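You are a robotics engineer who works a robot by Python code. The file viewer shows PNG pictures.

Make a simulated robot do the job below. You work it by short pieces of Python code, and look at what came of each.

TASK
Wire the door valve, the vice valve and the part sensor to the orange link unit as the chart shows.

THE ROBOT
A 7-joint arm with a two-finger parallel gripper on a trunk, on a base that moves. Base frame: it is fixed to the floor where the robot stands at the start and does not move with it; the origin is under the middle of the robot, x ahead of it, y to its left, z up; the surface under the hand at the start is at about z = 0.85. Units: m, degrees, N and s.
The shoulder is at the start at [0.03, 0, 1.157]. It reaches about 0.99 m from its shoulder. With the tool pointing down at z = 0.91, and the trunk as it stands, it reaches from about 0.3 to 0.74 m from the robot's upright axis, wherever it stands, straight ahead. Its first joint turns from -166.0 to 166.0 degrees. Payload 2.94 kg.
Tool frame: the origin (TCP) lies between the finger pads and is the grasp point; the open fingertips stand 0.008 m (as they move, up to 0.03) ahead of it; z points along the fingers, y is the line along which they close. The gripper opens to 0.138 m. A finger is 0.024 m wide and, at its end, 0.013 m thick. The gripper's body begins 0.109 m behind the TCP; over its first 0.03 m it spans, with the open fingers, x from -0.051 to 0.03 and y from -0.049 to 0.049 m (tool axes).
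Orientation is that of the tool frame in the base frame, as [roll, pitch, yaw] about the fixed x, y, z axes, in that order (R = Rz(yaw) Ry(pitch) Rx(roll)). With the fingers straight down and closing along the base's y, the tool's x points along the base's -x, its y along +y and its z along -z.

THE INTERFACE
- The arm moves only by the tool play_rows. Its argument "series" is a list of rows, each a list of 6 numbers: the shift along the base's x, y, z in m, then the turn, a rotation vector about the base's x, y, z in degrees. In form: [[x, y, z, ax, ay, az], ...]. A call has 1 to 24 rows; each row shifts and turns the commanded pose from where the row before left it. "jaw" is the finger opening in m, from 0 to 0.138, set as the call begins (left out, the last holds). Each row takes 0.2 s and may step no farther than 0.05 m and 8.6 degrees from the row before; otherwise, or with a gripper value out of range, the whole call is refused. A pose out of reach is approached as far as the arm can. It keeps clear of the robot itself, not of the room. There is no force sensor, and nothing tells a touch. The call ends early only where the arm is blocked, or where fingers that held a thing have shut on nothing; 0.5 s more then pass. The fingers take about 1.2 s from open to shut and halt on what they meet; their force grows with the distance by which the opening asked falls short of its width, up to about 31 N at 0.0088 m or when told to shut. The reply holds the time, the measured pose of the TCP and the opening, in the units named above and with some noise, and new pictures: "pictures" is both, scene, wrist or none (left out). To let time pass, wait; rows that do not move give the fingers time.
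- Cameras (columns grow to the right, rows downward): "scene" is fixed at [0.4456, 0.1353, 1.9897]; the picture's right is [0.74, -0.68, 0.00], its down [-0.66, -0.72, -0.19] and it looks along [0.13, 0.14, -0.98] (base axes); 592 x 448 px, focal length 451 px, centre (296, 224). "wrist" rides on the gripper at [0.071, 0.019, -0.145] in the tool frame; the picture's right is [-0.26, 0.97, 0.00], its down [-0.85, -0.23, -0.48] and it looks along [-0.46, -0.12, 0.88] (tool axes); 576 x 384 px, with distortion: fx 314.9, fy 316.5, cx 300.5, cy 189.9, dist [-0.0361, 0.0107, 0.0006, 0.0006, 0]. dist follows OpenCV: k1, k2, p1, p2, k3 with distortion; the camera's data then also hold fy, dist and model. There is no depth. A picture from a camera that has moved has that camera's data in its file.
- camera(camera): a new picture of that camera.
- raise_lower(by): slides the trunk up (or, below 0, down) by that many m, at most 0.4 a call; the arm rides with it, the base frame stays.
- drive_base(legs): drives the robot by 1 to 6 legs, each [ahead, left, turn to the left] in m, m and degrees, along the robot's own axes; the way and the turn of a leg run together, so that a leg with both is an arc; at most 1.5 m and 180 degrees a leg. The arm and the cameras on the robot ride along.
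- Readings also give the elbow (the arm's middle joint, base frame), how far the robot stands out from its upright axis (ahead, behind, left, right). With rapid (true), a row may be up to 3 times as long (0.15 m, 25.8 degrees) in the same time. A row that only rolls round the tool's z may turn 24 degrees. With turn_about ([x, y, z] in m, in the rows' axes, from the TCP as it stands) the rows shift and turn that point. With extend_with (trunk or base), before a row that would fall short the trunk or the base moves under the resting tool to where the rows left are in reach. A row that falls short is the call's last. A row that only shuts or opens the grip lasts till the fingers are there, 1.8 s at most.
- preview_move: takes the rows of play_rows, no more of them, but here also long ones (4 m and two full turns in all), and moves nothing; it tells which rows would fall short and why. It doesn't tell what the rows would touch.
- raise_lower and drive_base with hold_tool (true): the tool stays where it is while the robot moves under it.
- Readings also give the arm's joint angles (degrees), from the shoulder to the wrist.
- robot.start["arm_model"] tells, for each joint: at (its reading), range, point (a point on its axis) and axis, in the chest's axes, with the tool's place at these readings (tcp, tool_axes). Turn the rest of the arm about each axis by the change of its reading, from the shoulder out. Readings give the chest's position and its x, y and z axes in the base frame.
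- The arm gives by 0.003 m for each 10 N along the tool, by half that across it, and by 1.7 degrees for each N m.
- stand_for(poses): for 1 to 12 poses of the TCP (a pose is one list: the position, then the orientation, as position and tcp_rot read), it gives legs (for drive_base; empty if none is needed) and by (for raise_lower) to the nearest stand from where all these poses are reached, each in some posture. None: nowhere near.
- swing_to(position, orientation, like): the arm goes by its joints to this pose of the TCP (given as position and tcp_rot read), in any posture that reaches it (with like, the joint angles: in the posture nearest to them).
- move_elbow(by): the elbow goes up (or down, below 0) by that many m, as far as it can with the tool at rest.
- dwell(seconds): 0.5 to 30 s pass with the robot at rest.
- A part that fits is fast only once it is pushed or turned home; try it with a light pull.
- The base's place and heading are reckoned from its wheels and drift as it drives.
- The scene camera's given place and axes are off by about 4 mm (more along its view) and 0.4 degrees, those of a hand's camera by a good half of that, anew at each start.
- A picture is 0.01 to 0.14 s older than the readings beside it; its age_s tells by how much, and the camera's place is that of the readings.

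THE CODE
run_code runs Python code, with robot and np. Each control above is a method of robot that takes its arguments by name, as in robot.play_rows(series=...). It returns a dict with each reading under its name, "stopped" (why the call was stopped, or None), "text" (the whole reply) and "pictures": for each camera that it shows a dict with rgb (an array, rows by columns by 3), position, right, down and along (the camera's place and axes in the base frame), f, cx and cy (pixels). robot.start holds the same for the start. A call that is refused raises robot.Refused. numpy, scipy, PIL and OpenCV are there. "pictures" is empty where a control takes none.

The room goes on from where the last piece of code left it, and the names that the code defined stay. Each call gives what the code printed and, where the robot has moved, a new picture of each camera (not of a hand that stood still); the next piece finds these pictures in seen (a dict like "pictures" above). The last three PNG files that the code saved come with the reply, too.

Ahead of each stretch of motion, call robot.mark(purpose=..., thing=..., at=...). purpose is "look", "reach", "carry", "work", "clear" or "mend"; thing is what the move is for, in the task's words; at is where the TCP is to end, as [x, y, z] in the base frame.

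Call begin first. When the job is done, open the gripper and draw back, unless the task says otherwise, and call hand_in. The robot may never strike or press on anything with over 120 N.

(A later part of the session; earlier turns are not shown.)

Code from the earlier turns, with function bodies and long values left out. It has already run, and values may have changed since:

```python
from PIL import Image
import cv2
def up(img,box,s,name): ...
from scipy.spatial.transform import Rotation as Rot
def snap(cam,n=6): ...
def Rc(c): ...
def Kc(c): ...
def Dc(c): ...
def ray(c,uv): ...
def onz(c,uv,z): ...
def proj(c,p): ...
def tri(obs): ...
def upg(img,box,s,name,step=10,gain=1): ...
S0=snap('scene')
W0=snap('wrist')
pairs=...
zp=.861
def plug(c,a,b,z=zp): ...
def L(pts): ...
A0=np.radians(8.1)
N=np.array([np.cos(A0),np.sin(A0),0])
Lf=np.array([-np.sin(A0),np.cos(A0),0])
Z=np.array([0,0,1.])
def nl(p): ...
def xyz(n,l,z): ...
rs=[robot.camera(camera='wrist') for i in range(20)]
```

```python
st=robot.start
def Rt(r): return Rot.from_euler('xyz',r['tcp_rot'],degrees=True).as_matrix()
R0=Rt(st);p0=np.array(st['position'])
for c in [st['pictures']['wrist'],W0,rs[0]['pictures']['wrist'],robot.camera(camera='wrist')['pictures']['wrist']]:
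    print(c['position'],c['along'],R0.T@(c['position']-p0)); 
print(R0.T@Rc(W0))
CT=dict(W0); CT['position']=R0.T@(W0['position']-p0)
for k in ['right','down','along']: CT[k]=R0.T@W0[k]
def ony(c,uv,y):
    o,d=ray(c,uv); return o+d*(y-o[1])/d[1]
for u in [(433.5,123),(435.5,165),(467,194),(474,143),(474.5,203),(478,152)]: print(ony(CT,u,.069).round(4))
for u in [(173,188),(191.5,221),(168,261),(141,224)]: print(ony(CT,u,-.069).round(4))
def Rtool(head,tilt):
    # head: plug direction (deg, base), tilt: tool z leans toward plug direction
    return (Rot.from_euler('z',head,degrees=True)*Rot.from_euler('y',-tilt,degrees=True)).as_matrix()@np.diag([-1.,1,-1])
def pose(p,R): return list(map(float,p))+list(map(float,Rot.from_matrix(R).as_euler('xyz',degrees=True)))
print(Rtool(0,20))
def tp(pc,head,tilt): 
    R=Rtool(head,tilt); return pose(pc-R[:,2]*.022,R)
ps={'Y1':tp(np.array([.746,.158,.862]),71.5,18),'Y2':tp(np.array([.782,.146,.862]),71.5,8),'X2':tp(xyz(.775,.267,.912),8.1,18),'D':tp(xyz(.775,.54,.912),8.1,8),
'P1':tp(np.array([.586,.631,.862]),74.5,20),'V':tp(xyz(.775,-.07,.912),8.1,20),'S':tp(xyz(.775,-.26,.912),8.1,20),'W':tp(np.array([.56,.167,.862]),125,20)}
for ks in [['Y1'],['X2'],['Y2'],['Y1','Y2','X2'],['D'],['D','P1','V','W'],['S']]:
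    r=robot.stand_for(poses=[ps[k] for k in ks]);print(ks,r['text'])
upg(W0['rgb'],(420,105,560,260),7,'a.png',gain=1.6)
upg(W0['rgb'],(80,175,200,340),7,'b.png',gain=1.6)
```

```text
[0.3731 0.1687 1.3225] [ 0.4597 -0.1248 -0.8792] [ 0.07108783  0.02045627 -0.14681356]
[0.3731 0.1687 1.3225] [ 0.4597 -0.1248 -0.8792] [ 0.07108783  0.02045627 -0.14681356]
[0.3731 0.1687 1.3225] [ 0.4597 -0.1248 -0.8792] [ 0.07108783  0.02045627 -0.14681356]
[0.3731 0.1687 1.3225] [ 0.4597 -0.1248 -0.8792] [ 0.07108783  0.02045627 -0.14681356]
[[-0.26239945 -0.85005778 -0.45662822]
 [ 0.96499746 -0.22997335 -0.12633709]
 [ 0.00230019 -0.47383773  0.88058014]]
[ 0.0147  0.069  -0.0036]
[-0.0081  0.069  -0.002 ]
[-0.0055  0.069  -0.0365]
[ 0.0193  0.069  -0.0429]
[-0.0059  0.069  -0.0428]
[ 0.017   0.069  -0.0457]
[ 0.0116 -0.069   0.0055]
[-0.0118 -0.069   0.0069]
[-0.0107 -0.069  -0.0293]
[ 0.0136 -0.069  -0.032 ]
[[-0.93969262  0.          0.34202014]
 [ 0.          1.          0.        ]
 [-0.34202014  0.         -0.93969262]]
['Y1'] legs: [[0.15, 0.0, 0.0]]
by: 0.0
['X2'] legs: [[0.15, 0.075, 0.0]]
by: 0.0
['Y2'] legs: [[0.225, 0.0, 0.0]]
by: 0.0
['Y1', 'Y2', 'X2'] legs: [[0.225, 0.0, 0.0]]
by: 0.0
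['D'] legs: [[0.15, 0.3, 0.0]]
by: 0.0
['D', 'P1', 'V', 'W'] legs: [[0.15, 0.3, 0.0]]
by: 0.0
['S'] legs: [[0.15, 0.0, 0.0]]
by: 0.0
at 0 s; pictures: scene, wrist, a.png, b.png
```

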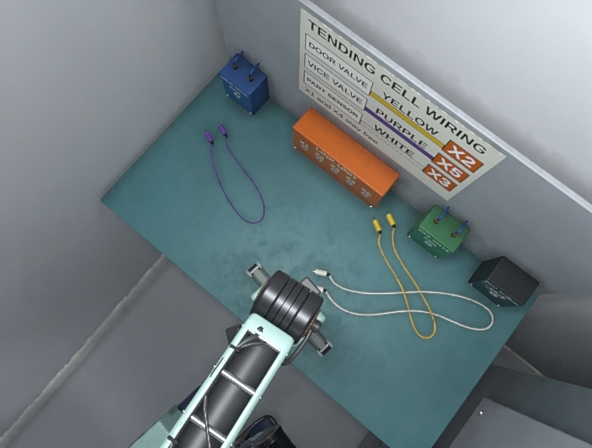

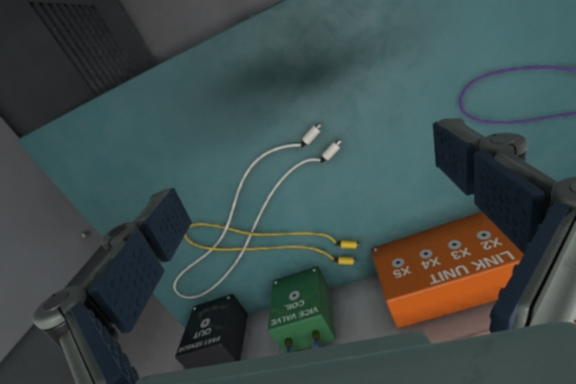

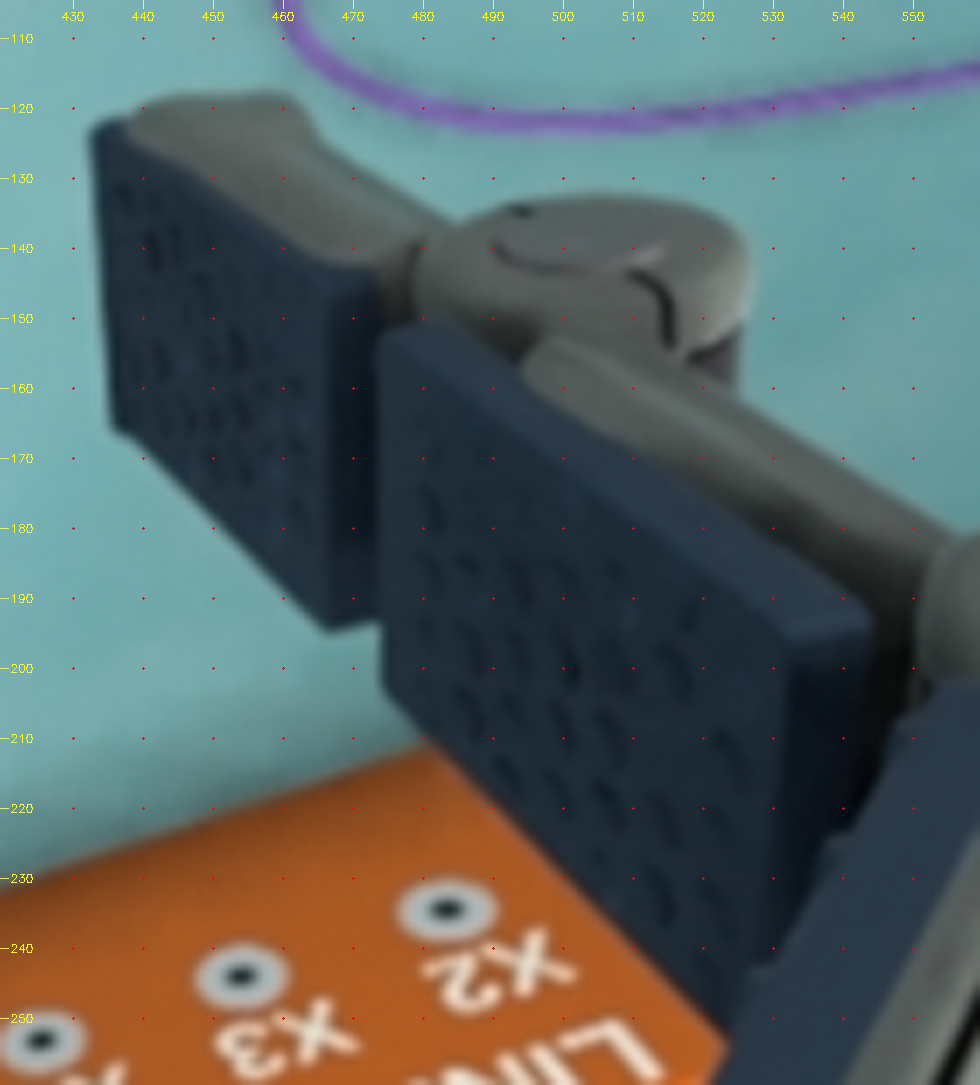

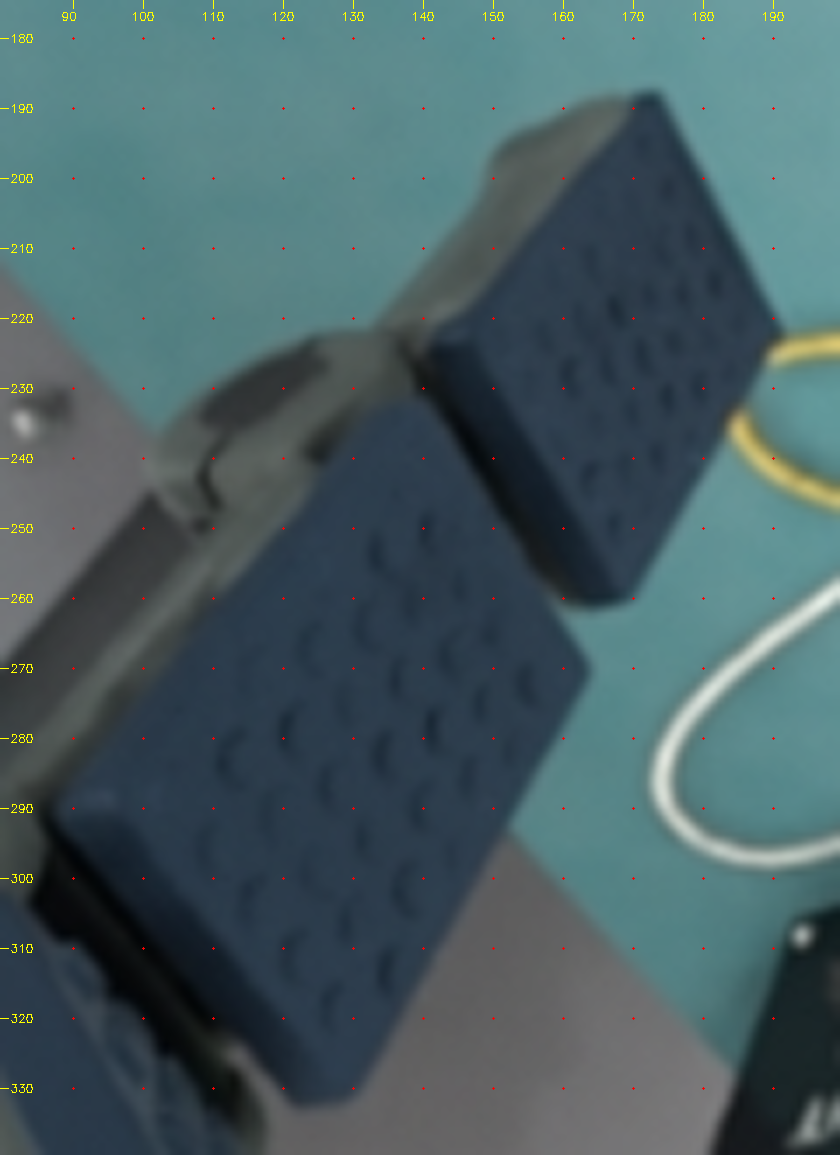

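```python
def prev(ps_,cur=None,shift=np.zeros(3)):
    p,R=cur
    rows=[]
    for q in ps_:
        R2=Rot.from_euler('xyz',q[3:],degrees=True).as_matrix(); p2=np.array(q[:3])-shift
        rows.append(list(map(float,p2-p))+list(map(float,Rot.from_matrix(R2@R.T).as_rotvec(degrees=True)))); p,R=p2,R2
    return robot.preview_move(series=rows)
for k,sh in [('Y1',(0,0)),('X2',(0,0)),('Y1',(.055,.03)),('Y2',(.055,.03)),('Y2',(.04,.03)),('X2',(.055,.03)),('D',(.055,.28)),('V',(.055,.28)),('S',(.055,.03))]:
    r=prev([ps[k]],(p0,R0),xyz(*sh,0));print(k,sh,r['text'],'\n')
```

```text
Y1 (0, 0) every row is in reach 

X2 (0, 0) every row is in reach 

Y1 (0.055, 0.03) every row is in reach 

Y2 (0.055, 0.03) every row is in reach 

Y2 (0.04, 0.03) every row is in reach 

X2 (0.055, 0.03) every row is in reach 

D (0.055, 0.28) every row is in reach 

V (0.055, 0.28) every row is in reach 

S (0.055, 0.03) every row is in reach
at 0 s; pictures: scene, wrist
```

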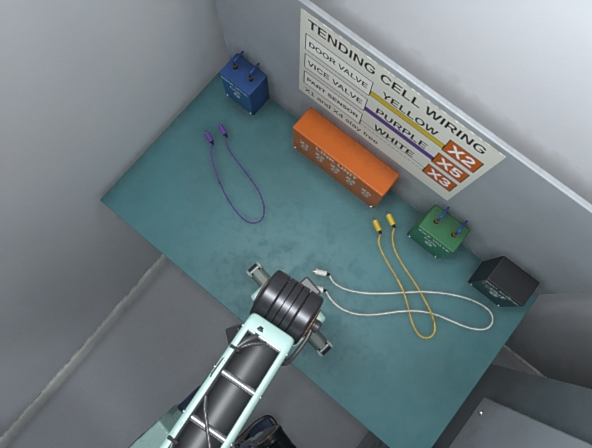

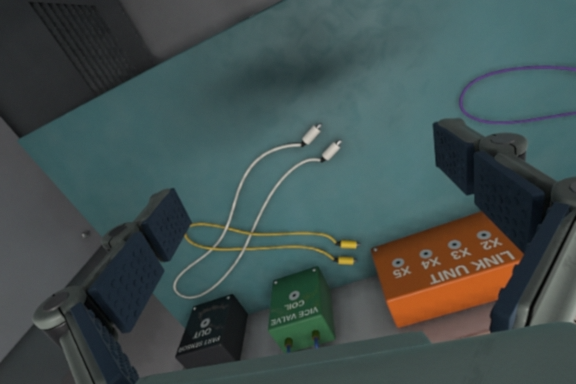

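```python
robot.mark(purpose='reach',thing='yellow lead, first plug',at=[0.744,0.152,0.885])
r=robot.drive_base(legs=[[0.052,0.044,8.1]])
print(r['text']); last=r
W1=snap('wrist');S1=snap('scene')
print(Rt(r).T@(W1['position']-r['position']))
print(Rt(r).T@Rc(W1))
upg(W1['rgb'],(0,0,576,384),2,'a.png',step=50,gain=1.3)
```

```text
time: 1.3
position: [0.4686, 0.2579, 1.1764]
tcp_rot: [-179.9, 0.0, -172.0]
opening: 0.1379
joint angles: [-45.9, 10.8, -30.1, 95.4, 5.6, 75.2, 14.8]
elbow: [0.1524, 0.1202, 1.5016]
trunk travel left (down, up): [-0.377, 0.077]
robot x, y, heading: [0.0481, 0.0506, 8.1]
stands out: [0.496, 0.283, 0.283, 0.283]
chest position: [0.0486, 0.0492, 1.1568]
chest axes: [[0.9903, 0.1388, -0.0002], [-0.1388, 0.9903, -0.0001], [0.0002, 0.0001, 1.0]]
[ 0.07018913  0.01910005 -0.14713356]
[[-0.26177203 -0.84800666 -0.46085094]
 [ 0.96515891 -0.23109329 -0.12301636]
 [-0.00218452 -0.47689739  0.87891604]]
at 1 s; pictures: scene, wrist, a.png
```

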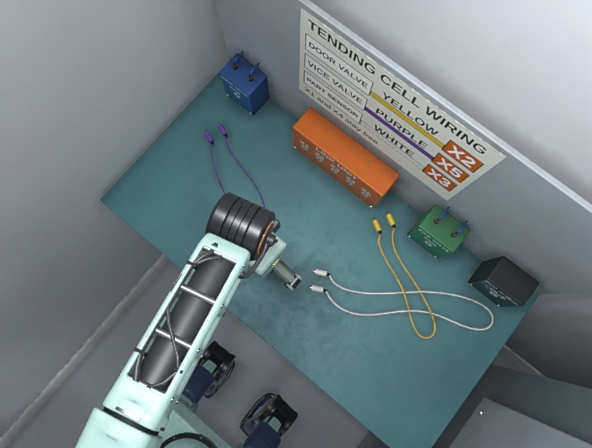

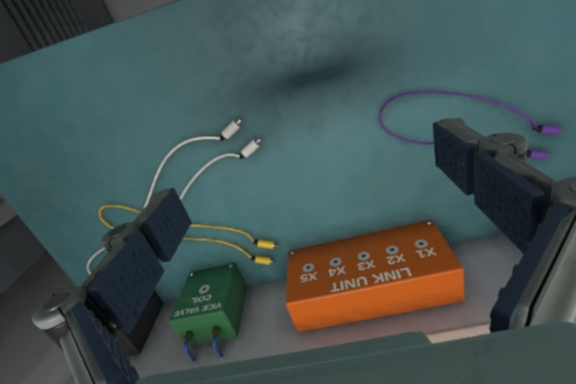

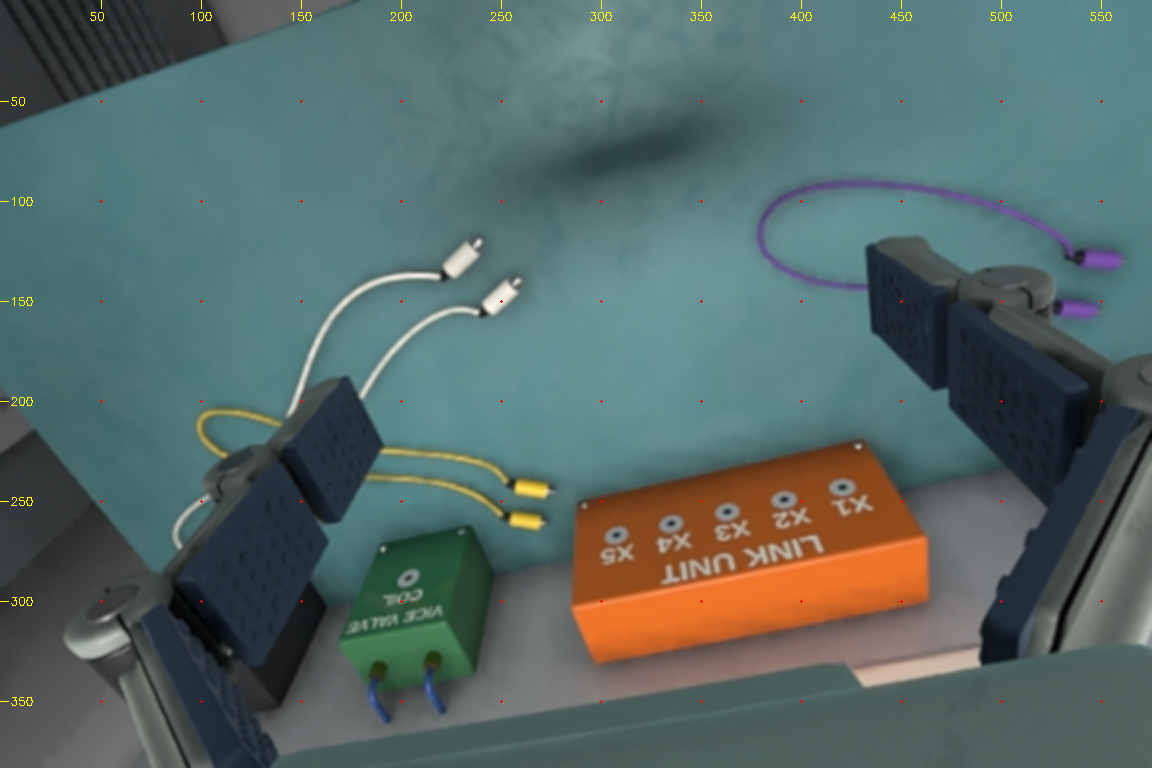

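```python
from scipy.spatial.transform import Slerp
from scipy.interpolate import BSpline
LOG=[(st,W0),(r,W1)]
cmd_p=np.array(r['position'])+np.array([0,0,.0005]); cmd_R=Rtool(8.0,0)
def plan(ctrl,R1,v=0.035,w=6.5,nmin=2,r0=0.,r1=1.,start=None):
    p0_,R0_=start if start else (cmd_p,cmd_R)
    C=np.array([p0_]+[np.array(c,float) for c in ctrl]); k=min(2,len(C)-1)
    kn=np.r_[np.zeros(k),np.linspace(0,1,len(C)-k+1),np.ones(k)]
    Q=BSpline(kn,C,k)(np.linspace(0,1,400)); s=np.r_[0,np.cumsum(np.linalg.norm(np.diff(Q,axis=0),axis=1))]+np.linspace(0,1e-9,400)
    sl=Slerp([0,1],Rot.from_matrix([R0_,R1]))
    for n in range(nmin,60):
        t=(np.arange(n)+.5); vv=np.minimum(1,np.minimum(t,n-t)/2.5); u=np.r_[0,np.cumsum(vv)]/vv.sum()
        Pp=np.array([np.interp(u*s[-1],s,Q[:,i]) for i in range(3)]).T
        Rs=sl(np.clip((u-r0)/(r1-r0),0,1))
        dp=np.diff(Pp,axis=0); dr=(Rs[1:]*Rs[:-1].inv()).as_rotvec(degrees=True)
        if np.linalg.norm(dp,axis=1).max()<=v and np.linalg.norm(dr,axis=1).max()<=w: break
    return np.c_[dp,dr].tolist(),Pp
def go(ctrl,R1=None,jaw=None,look=True,**kw):
    global cmd_p,cmd_R,last,W
    if R1 is None: R1=cmd_R
    rows,Pp=plan(ctrl,R1,**kw)
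    assert len(rows)<=24,len(rows)
    pv=robot.preview_move(series=rows)['text']
    assert pv.startswith('every row'),pv
    a=dict(series=rows)
    if jaw is not None: a['jaw']=jaw
    last=robot.play_rows(**a)
    cmd_p=Pp[-1].copy();cmd_R=R1
    return report(look,len(rows))
def report(look=True,n=0):
    global W
    e=np.array(last['position'])-cmd_p
    print('rows',n,'t',last['time'],'stop',last['stopped'],'err nlz mm',(nl(e)*1e3).round(1),'rot err',Rot.from_matrix(Rt(last)@cmd_R.T).as_rotvec(degrees=True).round(2),'open',last['opening'],'q',last['joint angles'],'trunk',last['trunk travel left (down, up)'])
    if look:
        W=snap('wrist');LOG.append((last,W)); print('view',len(LOG)-1,'cam in cmd',(cmd_R.T@(W['position']-cmd_p)).round(4),'cam in read',(Rt(last).T@(W['position']-last['position'])).round(4)); return W
print(plug(W1,(257.5,242.8),(273.5,244.7)))
Y1=np.array([.746,.158,.861]); Rg=Rtool(71.5,18)
h=Y1-Rg[:,2]*.09
robot.mark(purpose='reach',thing='yellow lead, first plug',at=(Y1-Rg[:,2]*.024).tolist())
W2=go([h-Rg[:,2]*.1-N*.02,h],Rg,jaw=0.028,r1=.85)
upg(W2['rgb'],(0,0,576,384),2,'a.png',step=50,gain=1.3)
```

```text
(array([0.7492, 0.1581, 0.861 ]), np.float64(0.0296), np.float64(74.4))
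rows 15 t 4.8 stop None err nlz mm [ 0.5 -0.   0.3] rot err [0.25 0.12 0.06] open 0.0274 q [1.3, 53.9, -12.7, 65.5, 32.4, 59.6, -88.2] trunk [-0.377, 0.077]
view 2 cam in cmd [ 0.0711  0.0177 -0.1453] cam in read [ 0.0709  0.0187 -0.1453]
at 5 s; pictures: scene, wrist, a.png
```

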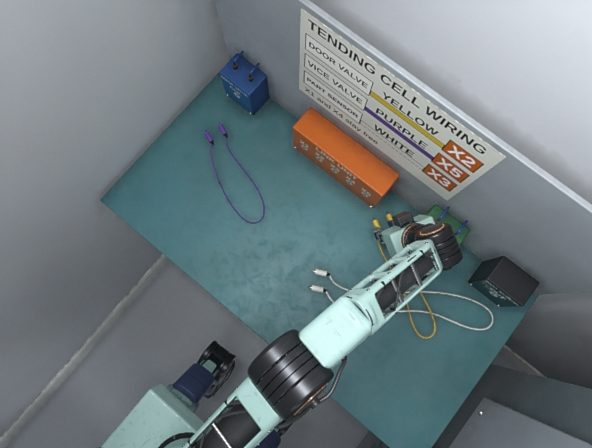

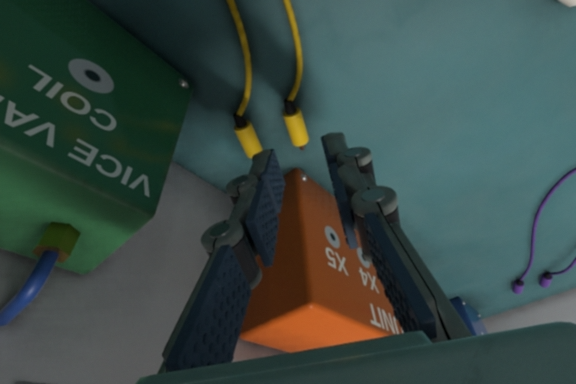

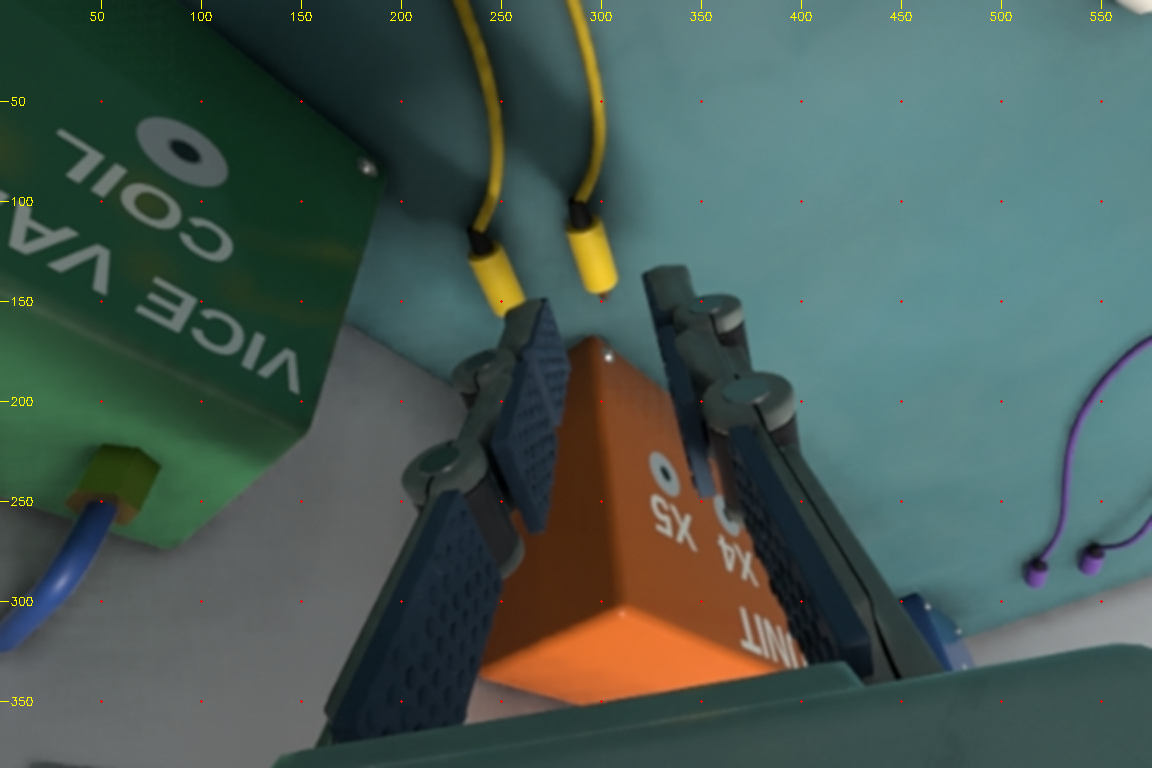

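```python
upg(W2['rgb'],(225,90,365,200),9,'a.png',gain=1.6)
upg(W1['rgb'],(160,210,320,350),7,'b.png',gain=1.4)
upg(W1['rgb'],(320,210,480,330),7,'c.png',gain=1.4)
```

```text
at 5 s; pictures: a.png, b.png, c.png
```

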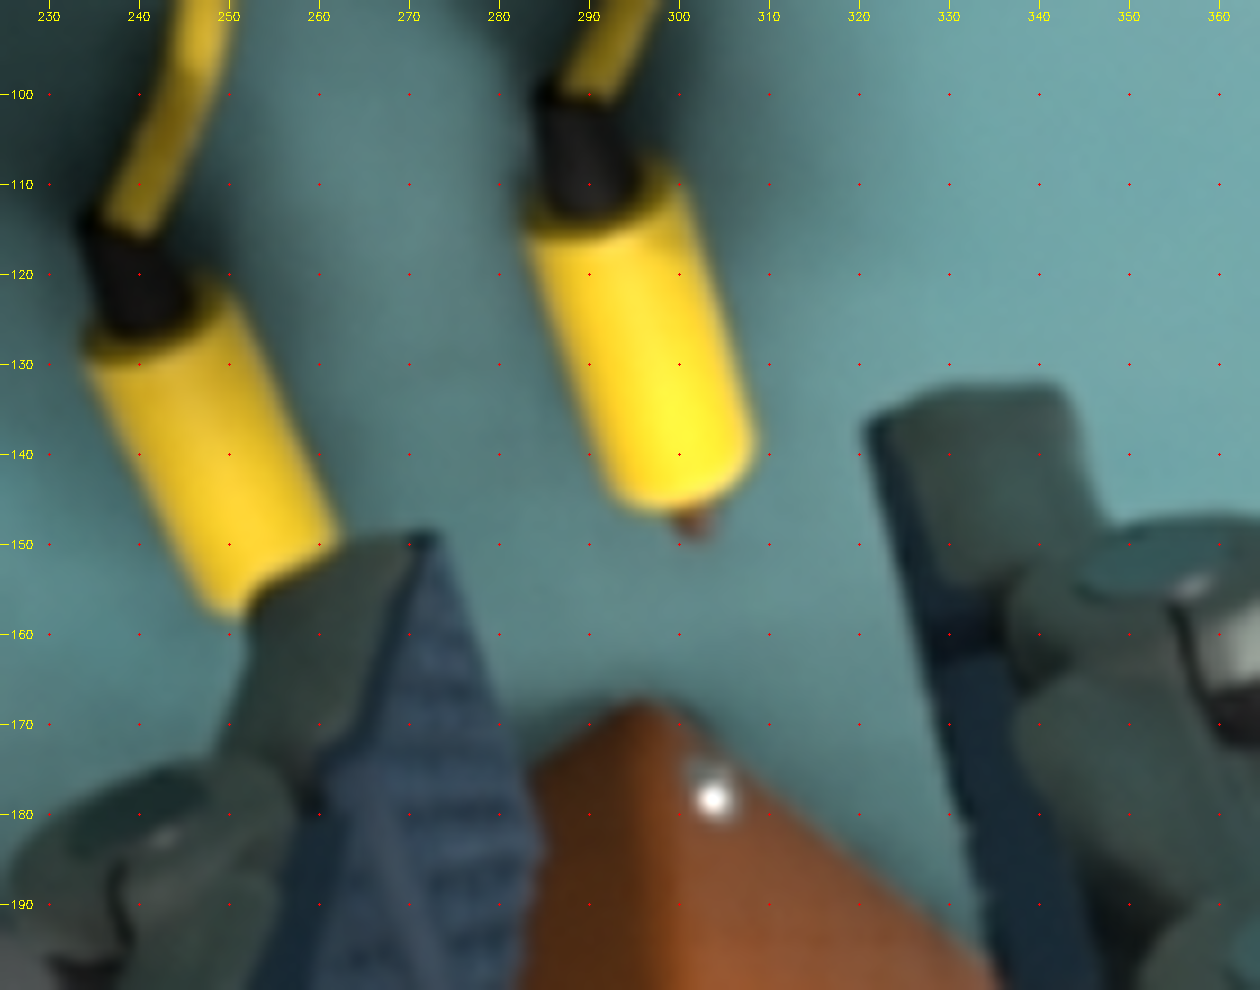

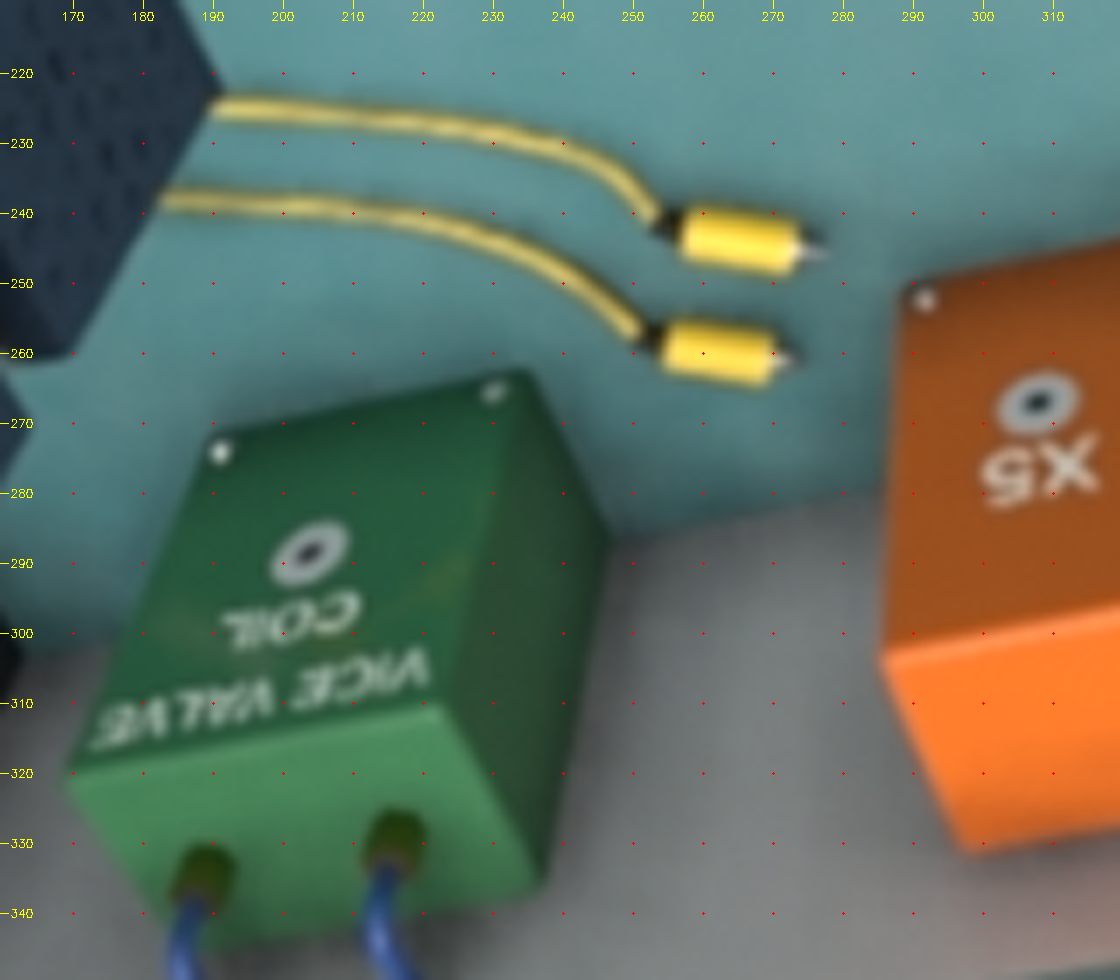

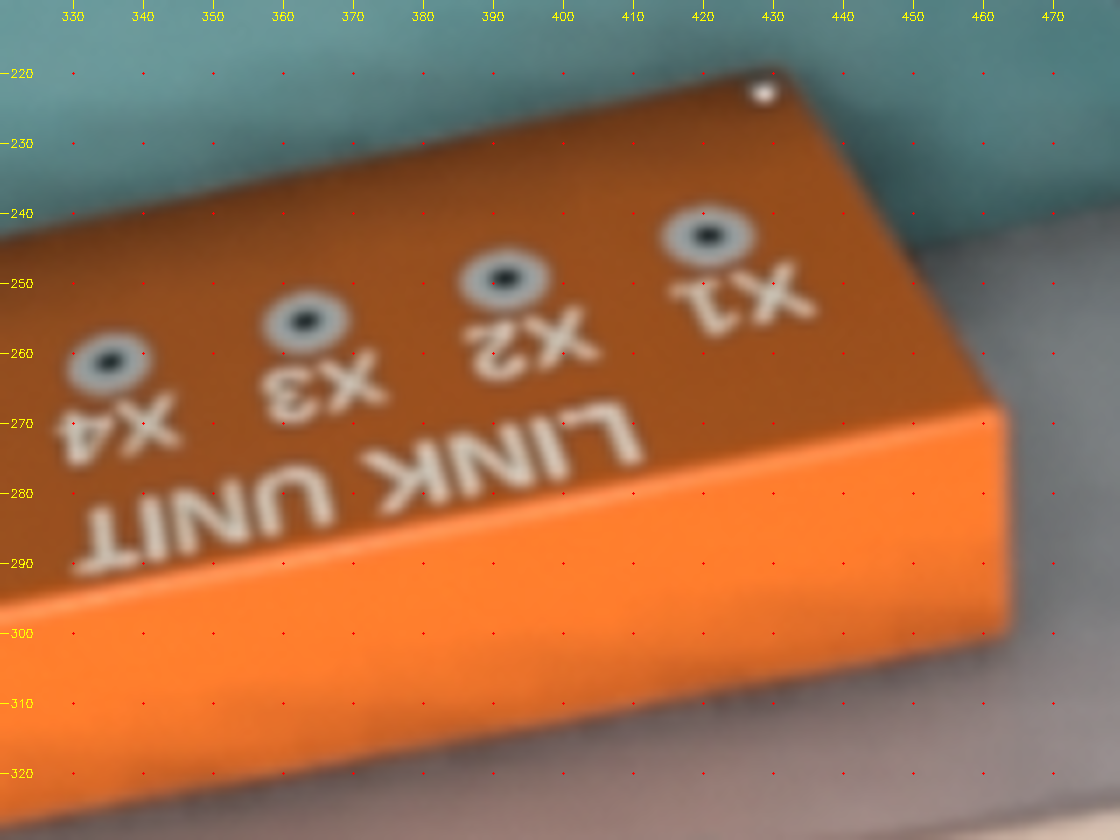

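```python
from scipy.optimize import least_squares
from scipy import ndimage as ndi
for r_,c in LOG: print(c['position'],c['right'],c['down'],Rot.from_matrix(Rt(r_).T@Rc(c)).as_euler('ZYX',degrees=True).round(2))
def rays(c,uv):
    n=cv2.undistortPoints(np.asarray(uv,float).reshape(-1,1,2),Kc(c),Dc(c))[:,0]
    d=np.c_[n,np.ones(len(n))]@Rc(c).T; return d/np.linalg.norm(d,axis=1)[:,None]
def ringfit(c,uv,nplane=.79,mask=None,dbg=False):
    o,d=ray(c,uv);P_=o+d*(nplane-o@N)/(d@N)
    U,V=np.meshgrid(np.arange(int(uv[0])-50,int(uv[0])+51),np.arange(int(uv[1])-50,int(uv[1])+51))
    H,Wd=c['rgb'].shape[:2]
    ok=(U>=0)&(U<Wd)&(V>=0)&(V<H)
    D=rays(c,np.c_[U.ravel(),V.ravel()]);Q=o+D*((nplane-o@N)/(D@N))[:,None]-P_
    a=(Q@Lf).reshape(U.shape);b=Q[:,2].reshape(U.shape)
    ga=np.gradient(a);gb=np.gradient(b)
    m=ok&(np.hypot(a,b)<.0135)
    if mask is not None: m&=mask(U,V)
    I=c['rgb'][V[m],U[m]]
    from scipy.special import erf
    def f(x):
        da=a[m]-x[0]*1e-3;db=b[m]-x[1]*1e-3;rr=np.hypot(da,db)+1e-9
        g=np.hypot((da*ga[0][m]+db*gb[0][m])/rr,(da*ga[1][m]+db*gb[1][m])/rr)+1e-9
        s1=.5+.5*erf((rr-x[2]*1e-3)/g/x[4]/1.414);s2=.5+.5*erf((rr-x[3]*1e-3)/g/x[4]/1.414)
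        B=np.c_[1-s1,s1-s2,s2]
        co=np.linalg.lstsq(B,I,rcond=None)[0]; return (B@co-I).ravel()
    s=least_squares(f,[0.01,0.01,3.5,10.5,.9],loss='soft_l1',f_scale=4)
    x=s.x;out=proj(c,P_+x[0]*1e-3*Lf+x[1]*1e-3*Z)
    if dbg: print(np.round(uv,1),out.round(2),x.round(2),np.sqrt(np.mean(s.fun**2)).round(1))
    return out
OBS=[] # (view, name, uv, sigma); view 'S' = scene
for v,c,dd in [(0,W0,{'X2':(483.4,234.4),'X3':(454,243.9),'X4':(425.4,253.1),'X5':(397.6,262),'V':(293.8,295),'S':(204.7,322.5)}),
  (1,W1,{'X1':(420.8,243.2),'X2':(391.7,249.4),'X3':(363.2,255.4),'X4':(335.3,261.3),'X5':(307.8,267),'V':(203.8,288.5)}),
  (2,W2,{'V':(92,75),'X5':(332,236)})]:
    for k,uv in dd.items(): print(v,k,end=' ');OBS.append((v,k,ringfit(c,uv,dbg=True),.2))
for k,(a,b) in pairs.items():
    if k in('Ltop','Ltopb'):continue
    OBS.append(('S',k,np.array(a),.5))
    if k in('Lscrew','Vs1','Vs2','Ss1','Ss2','Y1','Y2'):OBS.append((0,k,np.array(b),.5))
for v,k,uv,s in [('S','X1',(303.7,147.2),.5),('S','D',(236.4,94.7),.4),('S','Ls2',(294.6,147),.5),(1,'Ls2',(428.7,222.8),.5),(1,'Lscrew',(291.7,252.3),.5),(1,'Vs1',(230,265.5),.5),(1,'Vs2',(191,274),.5),(1,'Y1',(265.2,243.8),.4),(1,'Y2',(262.2,260),.4),
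  (2,'Lscrew',(303.5,177.3),.8),(2,'Vs1',(183,82.7),.8),(2,'Y1',(296.3,126.2),.6),('S','Ds1',(227,94.5),.5),('S','Ds2',(250,112.6),.5)]:
    OBS.append((v,k,np.array(uv),s))
```

```text
[0.3731 0.1687 1.3225] [2.624e-01 9.650e-01 3.000e-04] [ 0.8484 -0.2308  0.4764] [105.21  -0.13 -28.28]
[0.3964 0.2673 1.3235] [1.249e-01 9.922e-01 5.000e-04] [ 0.8718 -0.11    0.4773] [105.18   0.13 -28.49]
[0.6847 0.0305 1.0628] [-0.8366  0.5415  0.0829] [0.4278 0.5512 0.7163] [105.16  -0.12 -28.4 ]
0 X2 [483.4 234.4] [483.41 234.57] [-0.2   0.35  2.93 10.1   0.94] 3.3
0 X3 [454.  243.9] [454.02 244.08] [-0.16  0.38  2.99 10.14  0.92] 3.4
0 X4 [425.4 253.1] [425.41 253.31] [-0.15  0.46  2.77 10.14  0.97] 3.2
0 X5 [397.6 262. ] [397.62 262.2 ] [-0.1   0.46  2.91 10.13  0.95] 2.8
0 V [293.8 295. ] [293.75 294.98] [-0.06 -0.07  2.86 10.26  0.82] 2.0
0 S [204.7 322.5] [204.7  322.46] [ 0.07 -0.06  3.04 10.12  0.79] 3.4
1 X1 [420.8 243.2] [420.72 243.27] [-0.17  0.08  2.85 10.08  0.93] 3.5
1 X2 [391.7 249.4] [391.64 249.47] [-0.12  0.09  2.94 10.07  0.95] 4.3
1 X3 [363.2 255.4] [363.2  255.51] [-0.03  0.23  2.87  9.98  0.94] 3.3
1 X4 [335.3 261.3] [335.15 261.43] [-0.26  0.2   2.83 10.09  0.94] 3.2
1 X5 [307.8 267. ] [307.79 267.2 ] [-0.02  0.45  2.89 10.1   0.94] 3.1
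1 V [203.8 288.5] [203.78 288.63] [ 0.06  0.29  3.07 10.11  0.77] 2.3
2 V [92 75] [91.7  75.44] [0.03 0.42 3.26 9.77 0.88] 2.8
2 X5 [332 236] [332.06 236.41] [-0.    0.45  3.01  9.81  0.93] 3.3
at 5 s; pictures: none, as the robot has not moved
```

```python
STAND={0:0,1:1,2:1}; CMD={2:(cmd_p.copy(),cmd_R.copy())}
RN=Rot.from_euler('ZYX',[105.18,-0.04,-28.39],degrees=True).as_matrix(); TN=np.array([.0709,.0192,-.1454])
def rv(x): return Rot.from_rotvec(x,degrees=True).as_matrix()
def lg(R): return Rot.from_matrix(R).as_rotvec(degrees=True)
def mk(c,p,R):
    d=dict(c);d['position']=p;d['right'],d['down'],d['along']=R.T;return d
def pj(c,p,R,X):
    q=(X-p)@R;x=q[...,0]/q[...,2];y=q[...,1]/q[...,2];k1,k2,p1,p2,_=Dc(c);r2=x*x+y*y;g=1+k1*r2+k2*r2*r2
    return np.stack([c['f']*(x*g+2*p1*x*y+p2*(r2+2*x*x))+c['cx'],c.get('fy',c['f'])*(y*g+p1*(r2+2*y*y)+2*p2*x*y)+c['cy']],-1)
# finger tip corners: (state, xsign, ysign, uv)
FIN=[(0,1,1,(432.5,123)),(0,-1,1,(435.5,165.5)),(0,1,-1,(174,187.6)),(0,-1,-1,(192,222.5)),(1,1,1,(320.3,136.5)),(1,1,-1,(273.3,148.5)),(1,-1,-1,(285,183))]
FOP=[.1379,.0276]
SOCK=['X1','X2','X3','X4','X5','V','S','D']
def BA(show=True):
    global HE,LM,TP,CAM,SOFF,SC,WANG
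    names=sorted({o[1] for o in OBS}); nv=len(LOG); ns=max(STAND.values())+1
    def init(k):
        o=[o for o in OBS if o[1]==k][0]; c=S0 if o[0]=='S' else LOG[o[0]][1]
        return onz(c,o[2],.912 if k in SOCK else .863)
    X0=np.array([init(k) for k in names])
    def un(x):
        i=0;out=[]
        for sh in [(6,),(6,),(6,),(ns,3),(nv,6),(len(names),3),(5,),(len(FOP),2),(1,)]:
            n=int(np.prod(sh));out.append(x[i:i+n].reshape(sh));i+=n
        return out
    nx=18+ns*3+nv*6+len(names)*3+5+2*len(FOP)+1
    Rr=[Rt(l[0]) for l in LOG]
    def f(x,fin=False):
        global HE,LM,TP,CAM,SOFF,SC,WANG
        he,hn,sc,so,vp,lm,pl,fz,fw=un(x);res=[]
        t=TN+he[:3]*1e-3;Rh=RN@rv(he[3:]);tn=TN+hn[:3]*1e-3;Rn=RN@rv(hn[3:])
        res+=[he[:3]/2.5,he[3:]/.3,hn[:3]/.4,hn[3:]/.3,sc[:3]/6,sc[3:]/.5]
        cams={'S':(S0,S0['position']+sc[:3]*1e-3,Rc(S0)@rv(sc[3:]))};tps=[];sof=[]
        for s in range(ns):
            res.append(so[s]/(np.array([8,8,.8]) if s!=1 else 1e-3)); sof.append((np.r_[so[s,:2]*1e-3,0],rv([0,0,so[s,2]])))
        Rv=Rot.from_rotvec(vp[:,3:],degrees=True).as_matrix()
        for v,(r_,c) in enumerate(LOG):
            p=np.array(r_['position'])+vp[v,:3]*1e-3;R=Rv[v]@Rr[v];tps.append((p,R))
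            def sm(M): return np.degrees([M[2,1]-M[1,2],M[0,2]-M[2,0],M[1,0]-M[0,1]])/2
            res+=[vp[v,:3]/.5,vp[v,3:]/.12,(p+R@tn-c['position'])/5e-4,sm(R@Rn@Rc(c).T)/.07]
            so_,Ro=sof[STAND[v]]; cams[v]=(c,Ro@(p+R@t)+so_,Ro@R@Rh)
        X=X0+lm*1e-3;Xd=dict(zip(names,X));ro=[]
        for v,k,uv,s in OBS: ro.append((pj(*cams[v],Xd[k])-uv)/s)
        res+=ro
        a=A0+np.radians(pl[0]);n_=np.array([np.cos(a),np.sin(a),0])
        for k in names:
            if k in SOCK: res.append([(Xd[k]@n_-.79-pl[1]*1e-3)/(1e-4 if k[0]=='X' else 1e-3),(Xd[k][2]-.912-pl[2]*1e-3)/(1e-4 if k[0]=='X' else 5e-4)])
            elif k in('Y1','Y2','W1','W2','P1','P2'): res.append([(Xd[k][2]-.861-pl[3]*1e-3)/2e-4])
            elif k[1]=='s': res.append([(Xd[k][2]-.865-pl[4]*1e-3)/5e-4])
        rf=[]
        for s,sx,sy,uv in FIN: rf.append((pj(W0,t,Rh,np.array([sx*(.012+fw[0]*1e-3),sy*(FOP[s]/2+fz[s,1]*1e-3),fz[s,0]*1e-3+(.008 if s==0 else .028)]))-uv)/.7)
        res+=rf+[fz[:,1]/.5,fw/.4,[fz[0,0]/1.5]]
        if fin:
            HE=(t,Rh);LM=Xd;TP=tps;CAM={v:mk(*cams[v]) for v in cams};SOFF=sof;WANG=np.degrees(a)
            if show:
                print('he',he.round(2),'hn',hn.round(2),'sc',sc.round(2),'\nstands',so.round(2).tolist(),'pl',pl.round(2),'fz',fz.round(2).tolist(),fw.round(2))
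                print('big',[(o[0],o[1],e.round(1)) for o,e in zip(OBS,ro) if np.abs(e).max()>2],'fin',np.round(rf,1).tolist())
        return np.concatenate([np.ravel(q) for q in res])
    s=least_squares(f,np.zeros(nx),method='lm');f(s.x,True)
    sd=un(np.sqrt(np.diag(np.linalg.pinv(s.jac.T@s.jac))))
    if show:
        print('chi2',round(2*s.cost,1),'dof',len(s.fun)-nx,'sd he',sd[0].round(2),'sd pl',sd[6].round(2),'sd fz',sd[7].round(2).tolist())
        for k in names:
            if k[1:2]!='s': print(k,nl(LM[k]),end='; ')
        print()
BA()
print(plug(CAM[2],(291.6,111.2),(300.3,140.6),LM['Y1'][2]),plug(CAM[2],(287.5,129),(304.7,123.5),LM['Y1'][2]))
```

```text
he [ 0.9  -0.82  2.1  -0.23  0.1  -0.08] hn [-0.07  0.09 -0.48 -0.01 -0.   -0.  ] sc [ 1.96 -0.05 -1.18  0.02  0.13 -0.22] 
stands [[0.79, 0.92, -0.07], [-0.0, -0.0, -0.0]] pl [ 0.18  4.65 -2.52 -3.55 -3.86] fz [[-0.93, 0.26], [0.37, 0.14]] [-0.23]
big [] fin [[-0.3, -0.2], [-0.2, -0.1], [-0.0, 0.2], [-0.0, 0.0], [0.1, -0.3], [0.4, -0.2], [0.0, 0.4]]
chi2 26.2 dof 94 sd he [0.55 0.46 1.36 0.11 0.12 0.12] sd pl [0.19 0.71 1.31 1.58 1.59] sd fz [[1.28, 0.42], [1.52, 0.24]]
D [0.7932 0.5389 0.9095]; S [ 0.7955 -0.2625  0.9094]; V [ 0.7949 -0.072   0.9096]; X1 [0.7937 0.3144 0.9095]; X2 [0.7938 0.2663 0.9095]; X3 [0.794  0.2183 0.9095]; X4 [0.7941 0.1701 0.9095]; X5 [0.7943 0.122  0.9095]; Y1 [0.7649 0.0494 0.8574]; Y2 [0.8003 0.0321 0.8575]; 
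(array([0.7503, 0.1566, 0.8574]), np.float64(0.0282), np.float64(70.5)) (array([0.7503, 0.1564, 0.8574]), np.float64(0.014), np.float64(165.0))
at 5 s; pictures: none, as the robot has not moved
```

```python
ZT=.8504
def grasp_pose(pc,head,tilt,clear=.0015,gap=.0035):
    R=Rtool(head,tilt);t=np.radians(tilt);d=np.array([np.cos(np.radians(head)),np.sin(np.radians(head)),0])
    p=np.array(pc,float)+d*(.014-gap-.012*np.cos(t)-.0295*np.sin(t)); p[2]=ZT+clear+.012*np.sin(t)+.0295*np.cos(t)
    return p,R
g,Rg=grasp_pose(LM['Y1'],71,18);print(g)
W3=go([g+np.array([0,0,.03])-Rg[:,2]*.005,g],Rg,v=.02); STAND[3]=1
upg(W3['rgb'],(225,110,385,240),8,'a.png',gain=1.6)
```

```text
[0.74707265 0.14721697 0.88366437]
rows 6 t 6.3 stop None err nlz mm [ 0.2 -0.5 -0.5] rot err [ 0.19  0.24 -0.01] open 0.0274 q [1.1, 60.8, -10.9, 62.9, 33.1, 54.9, -87.9] trunk [-0.377, 0.077]
view 3 cam in cmd [ 0.0716  0.0185 -0.145 ] cam in read [ 0.0708  0.0195 -0.1453]
at 6 s; pictures: scene, wrist, a.png
```

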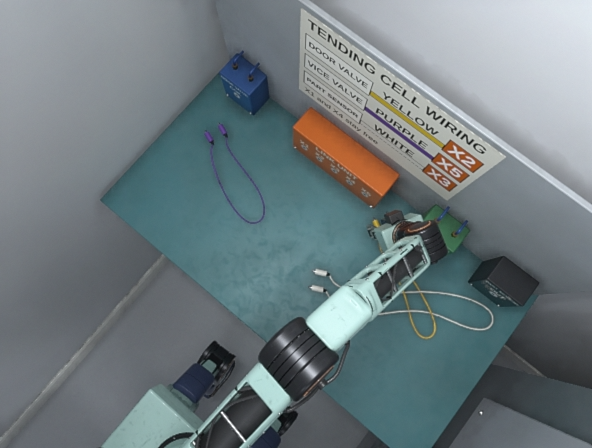

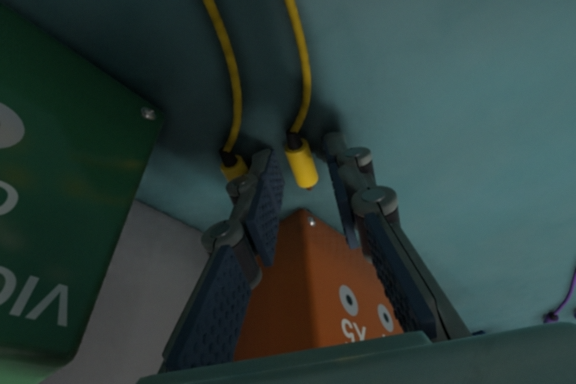

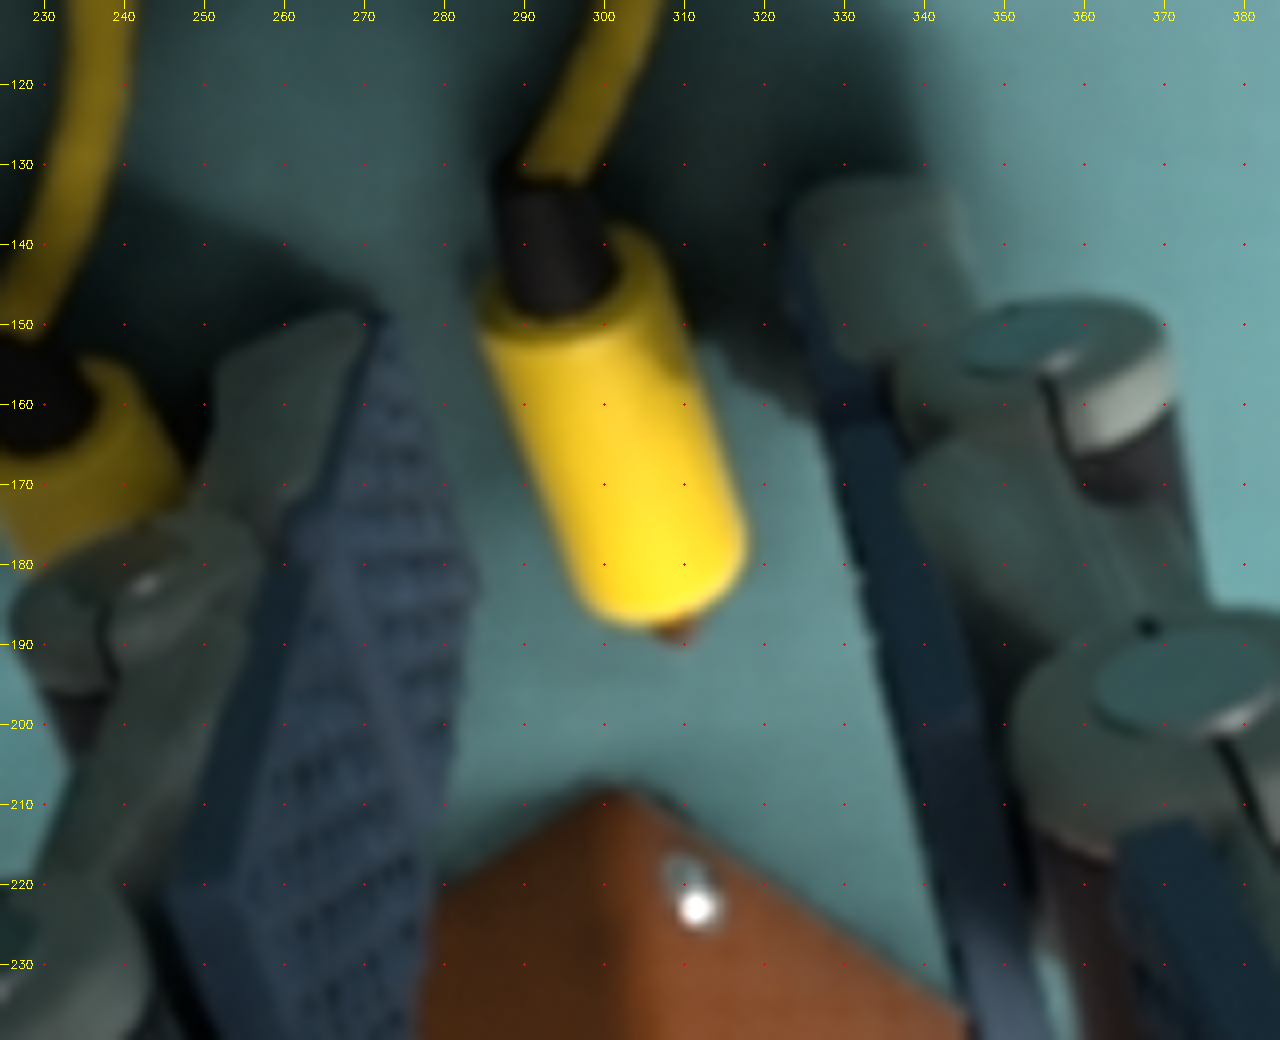

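```python
def grip(j):
    global last
    last=robot.play_rows(series=[[0]*6],jaw=j); w=report(); STAND[len(LOG)-1]=STAND[len(LOG)-2]; return w
def draw(c,box,s,name,curves,gain=1.6):
    x0,y0,x1,y1=box;upg(c['rgb'],box,s,name,gain=gain);a=np.array(Image.open(name))
    for uv,col in curves:
        q=((np.atleast_2d(uv)-[x0,y0]+.5)*s-.5)
        if len(q)==1: cv2.drawMarker(a,tuple(q[0].round().astype(int)),col,cv2.MARKER_CROSS,10,1)
        else: cv2.polylines(a,[(q*16).round().astype(np.int32)],False,col,1,cv2.LINE_AA,4)
    Image.fromarray(a).save(name)
def circ(p,d,r,n=40):
    u=np.cross(d,[.3,.5,.8]);u/=np.linalg.norm(u);v=np.cross(d,u);t=np.linspace(0,2*np.pi,n)[:,None];return p+r*(np.cos(t)*u+np.sin(t)*v)
def plugcurves(c,pc,d,col=(255,0,255)):
    return [(proj(c,circ(pc+d*a,d,r)),col) for a,r in [(-.014,.007),(.014,.007),(.022,.0025)]]
def TC(c): return mk(c,HE[0],HE[1])
W4=grip(0.0)
for k in['X5','X4']:
    OBS.append((3,k,ringfit(W3,{'X5':(348,299),'X4':(386,318)}[k],.793,dbg=True),.25))
OBS+=[(3,'Lscrew',np.array((311,221.3)),.8),(3,'Y1',np.array((301.5,162.7)),.6)]
BA()
p,R=TP[4];pc=R.T@(LM['Y1']-p);dt=np.array([-np.cos(np.radians(18)),0,np.sin(np.radians(18))]);print(pc,TP[3][1].T@(LM['Y1']-TP[3][0]))
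draw(W3,(260,115,350,205),11,'a.png',plugcurves(CAM[3],LM['Y1'],Rg@dt))
pc[1]=0
draw(W4,(260,115,350,205),11,'b.png',plugcurves(TC(W4),pc,dt))
```

```text
rows 0 t 7.1 stop None err nlz mm [ 0.1 -0.4 -0.3] rot err [ 0.28  0.2  -0.01] open 0.014 q [1.1, 60.7, -10.9, 63.0, 33.1, 54.8, -87.9] trunk [-0.377, 0.077]
view 4 cam in cmd [ 0.0715  0.0187 -0.1451] cam in read [ 0.0706  0.0195 -0.1454]
[348 299] [348.51 299.6 ] [ 0.5   0.27  3.17 10.12  0.97] 3.5
[386 318] [385.3  317.17] [-0.8  -0.42  3.11 10.08  0.91] 6.5
he [ 0.88 -0.8   2.08 -0.23  0.09 -0.09] hn [-0.1   0.13 -0.36 -0.02  0.01  0.03] sc [ 1.74 -0.   -0.58  0.01  0.15 -0.24] 
stands [[0.87, 1.07, -0.09], [-0.0, -0.0, -0.0]] pl [ 0.21  4.99 -2.81 -4.33 -4.35] fz [[-0.96, 0.25], [0.33, 0.13]] [-0.23]
big [] fin [[-0.3, -0.2], [-0.2, -0.1], [-0.0, 0.2], [-0.1, -0.0], [0.1, -0.2], [0.4, -0.2], [0.0, 0.4]]
chi2 30.8 dof 114 sd he [0.53 0.44 1.35 0.09 0.11 0.12] sd pl [0.18 0.62 1.22 1.44 1.45] sd fz [[1.28, 0.42], [1.52, 0.24]]
D [0.7933 0.539  0.9092]; S [ 0.7959 -0.263   0.9091]; V [ 0.7953 -0.0723  0.9093]; X1 [0.7938 0.3144 0.9092]; X2 [0.794  0.2663 0.9092]; X3 [0.7942 0.2182 0.9092]; X4 [0.7944 0.17   0.9092]; X5 [0.7945 0.1219 0.9092]; Y1 [0.7653 0.0491 0.8567]; Y2 [0.8009 0.0318 0.8567]; 
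[-0.00132983 -0.00044431  0.02845586] [-0.00136415 -0.00058539  0.02825867]
at 7 s; pictures: scene, wrist, a.png, b.png
```

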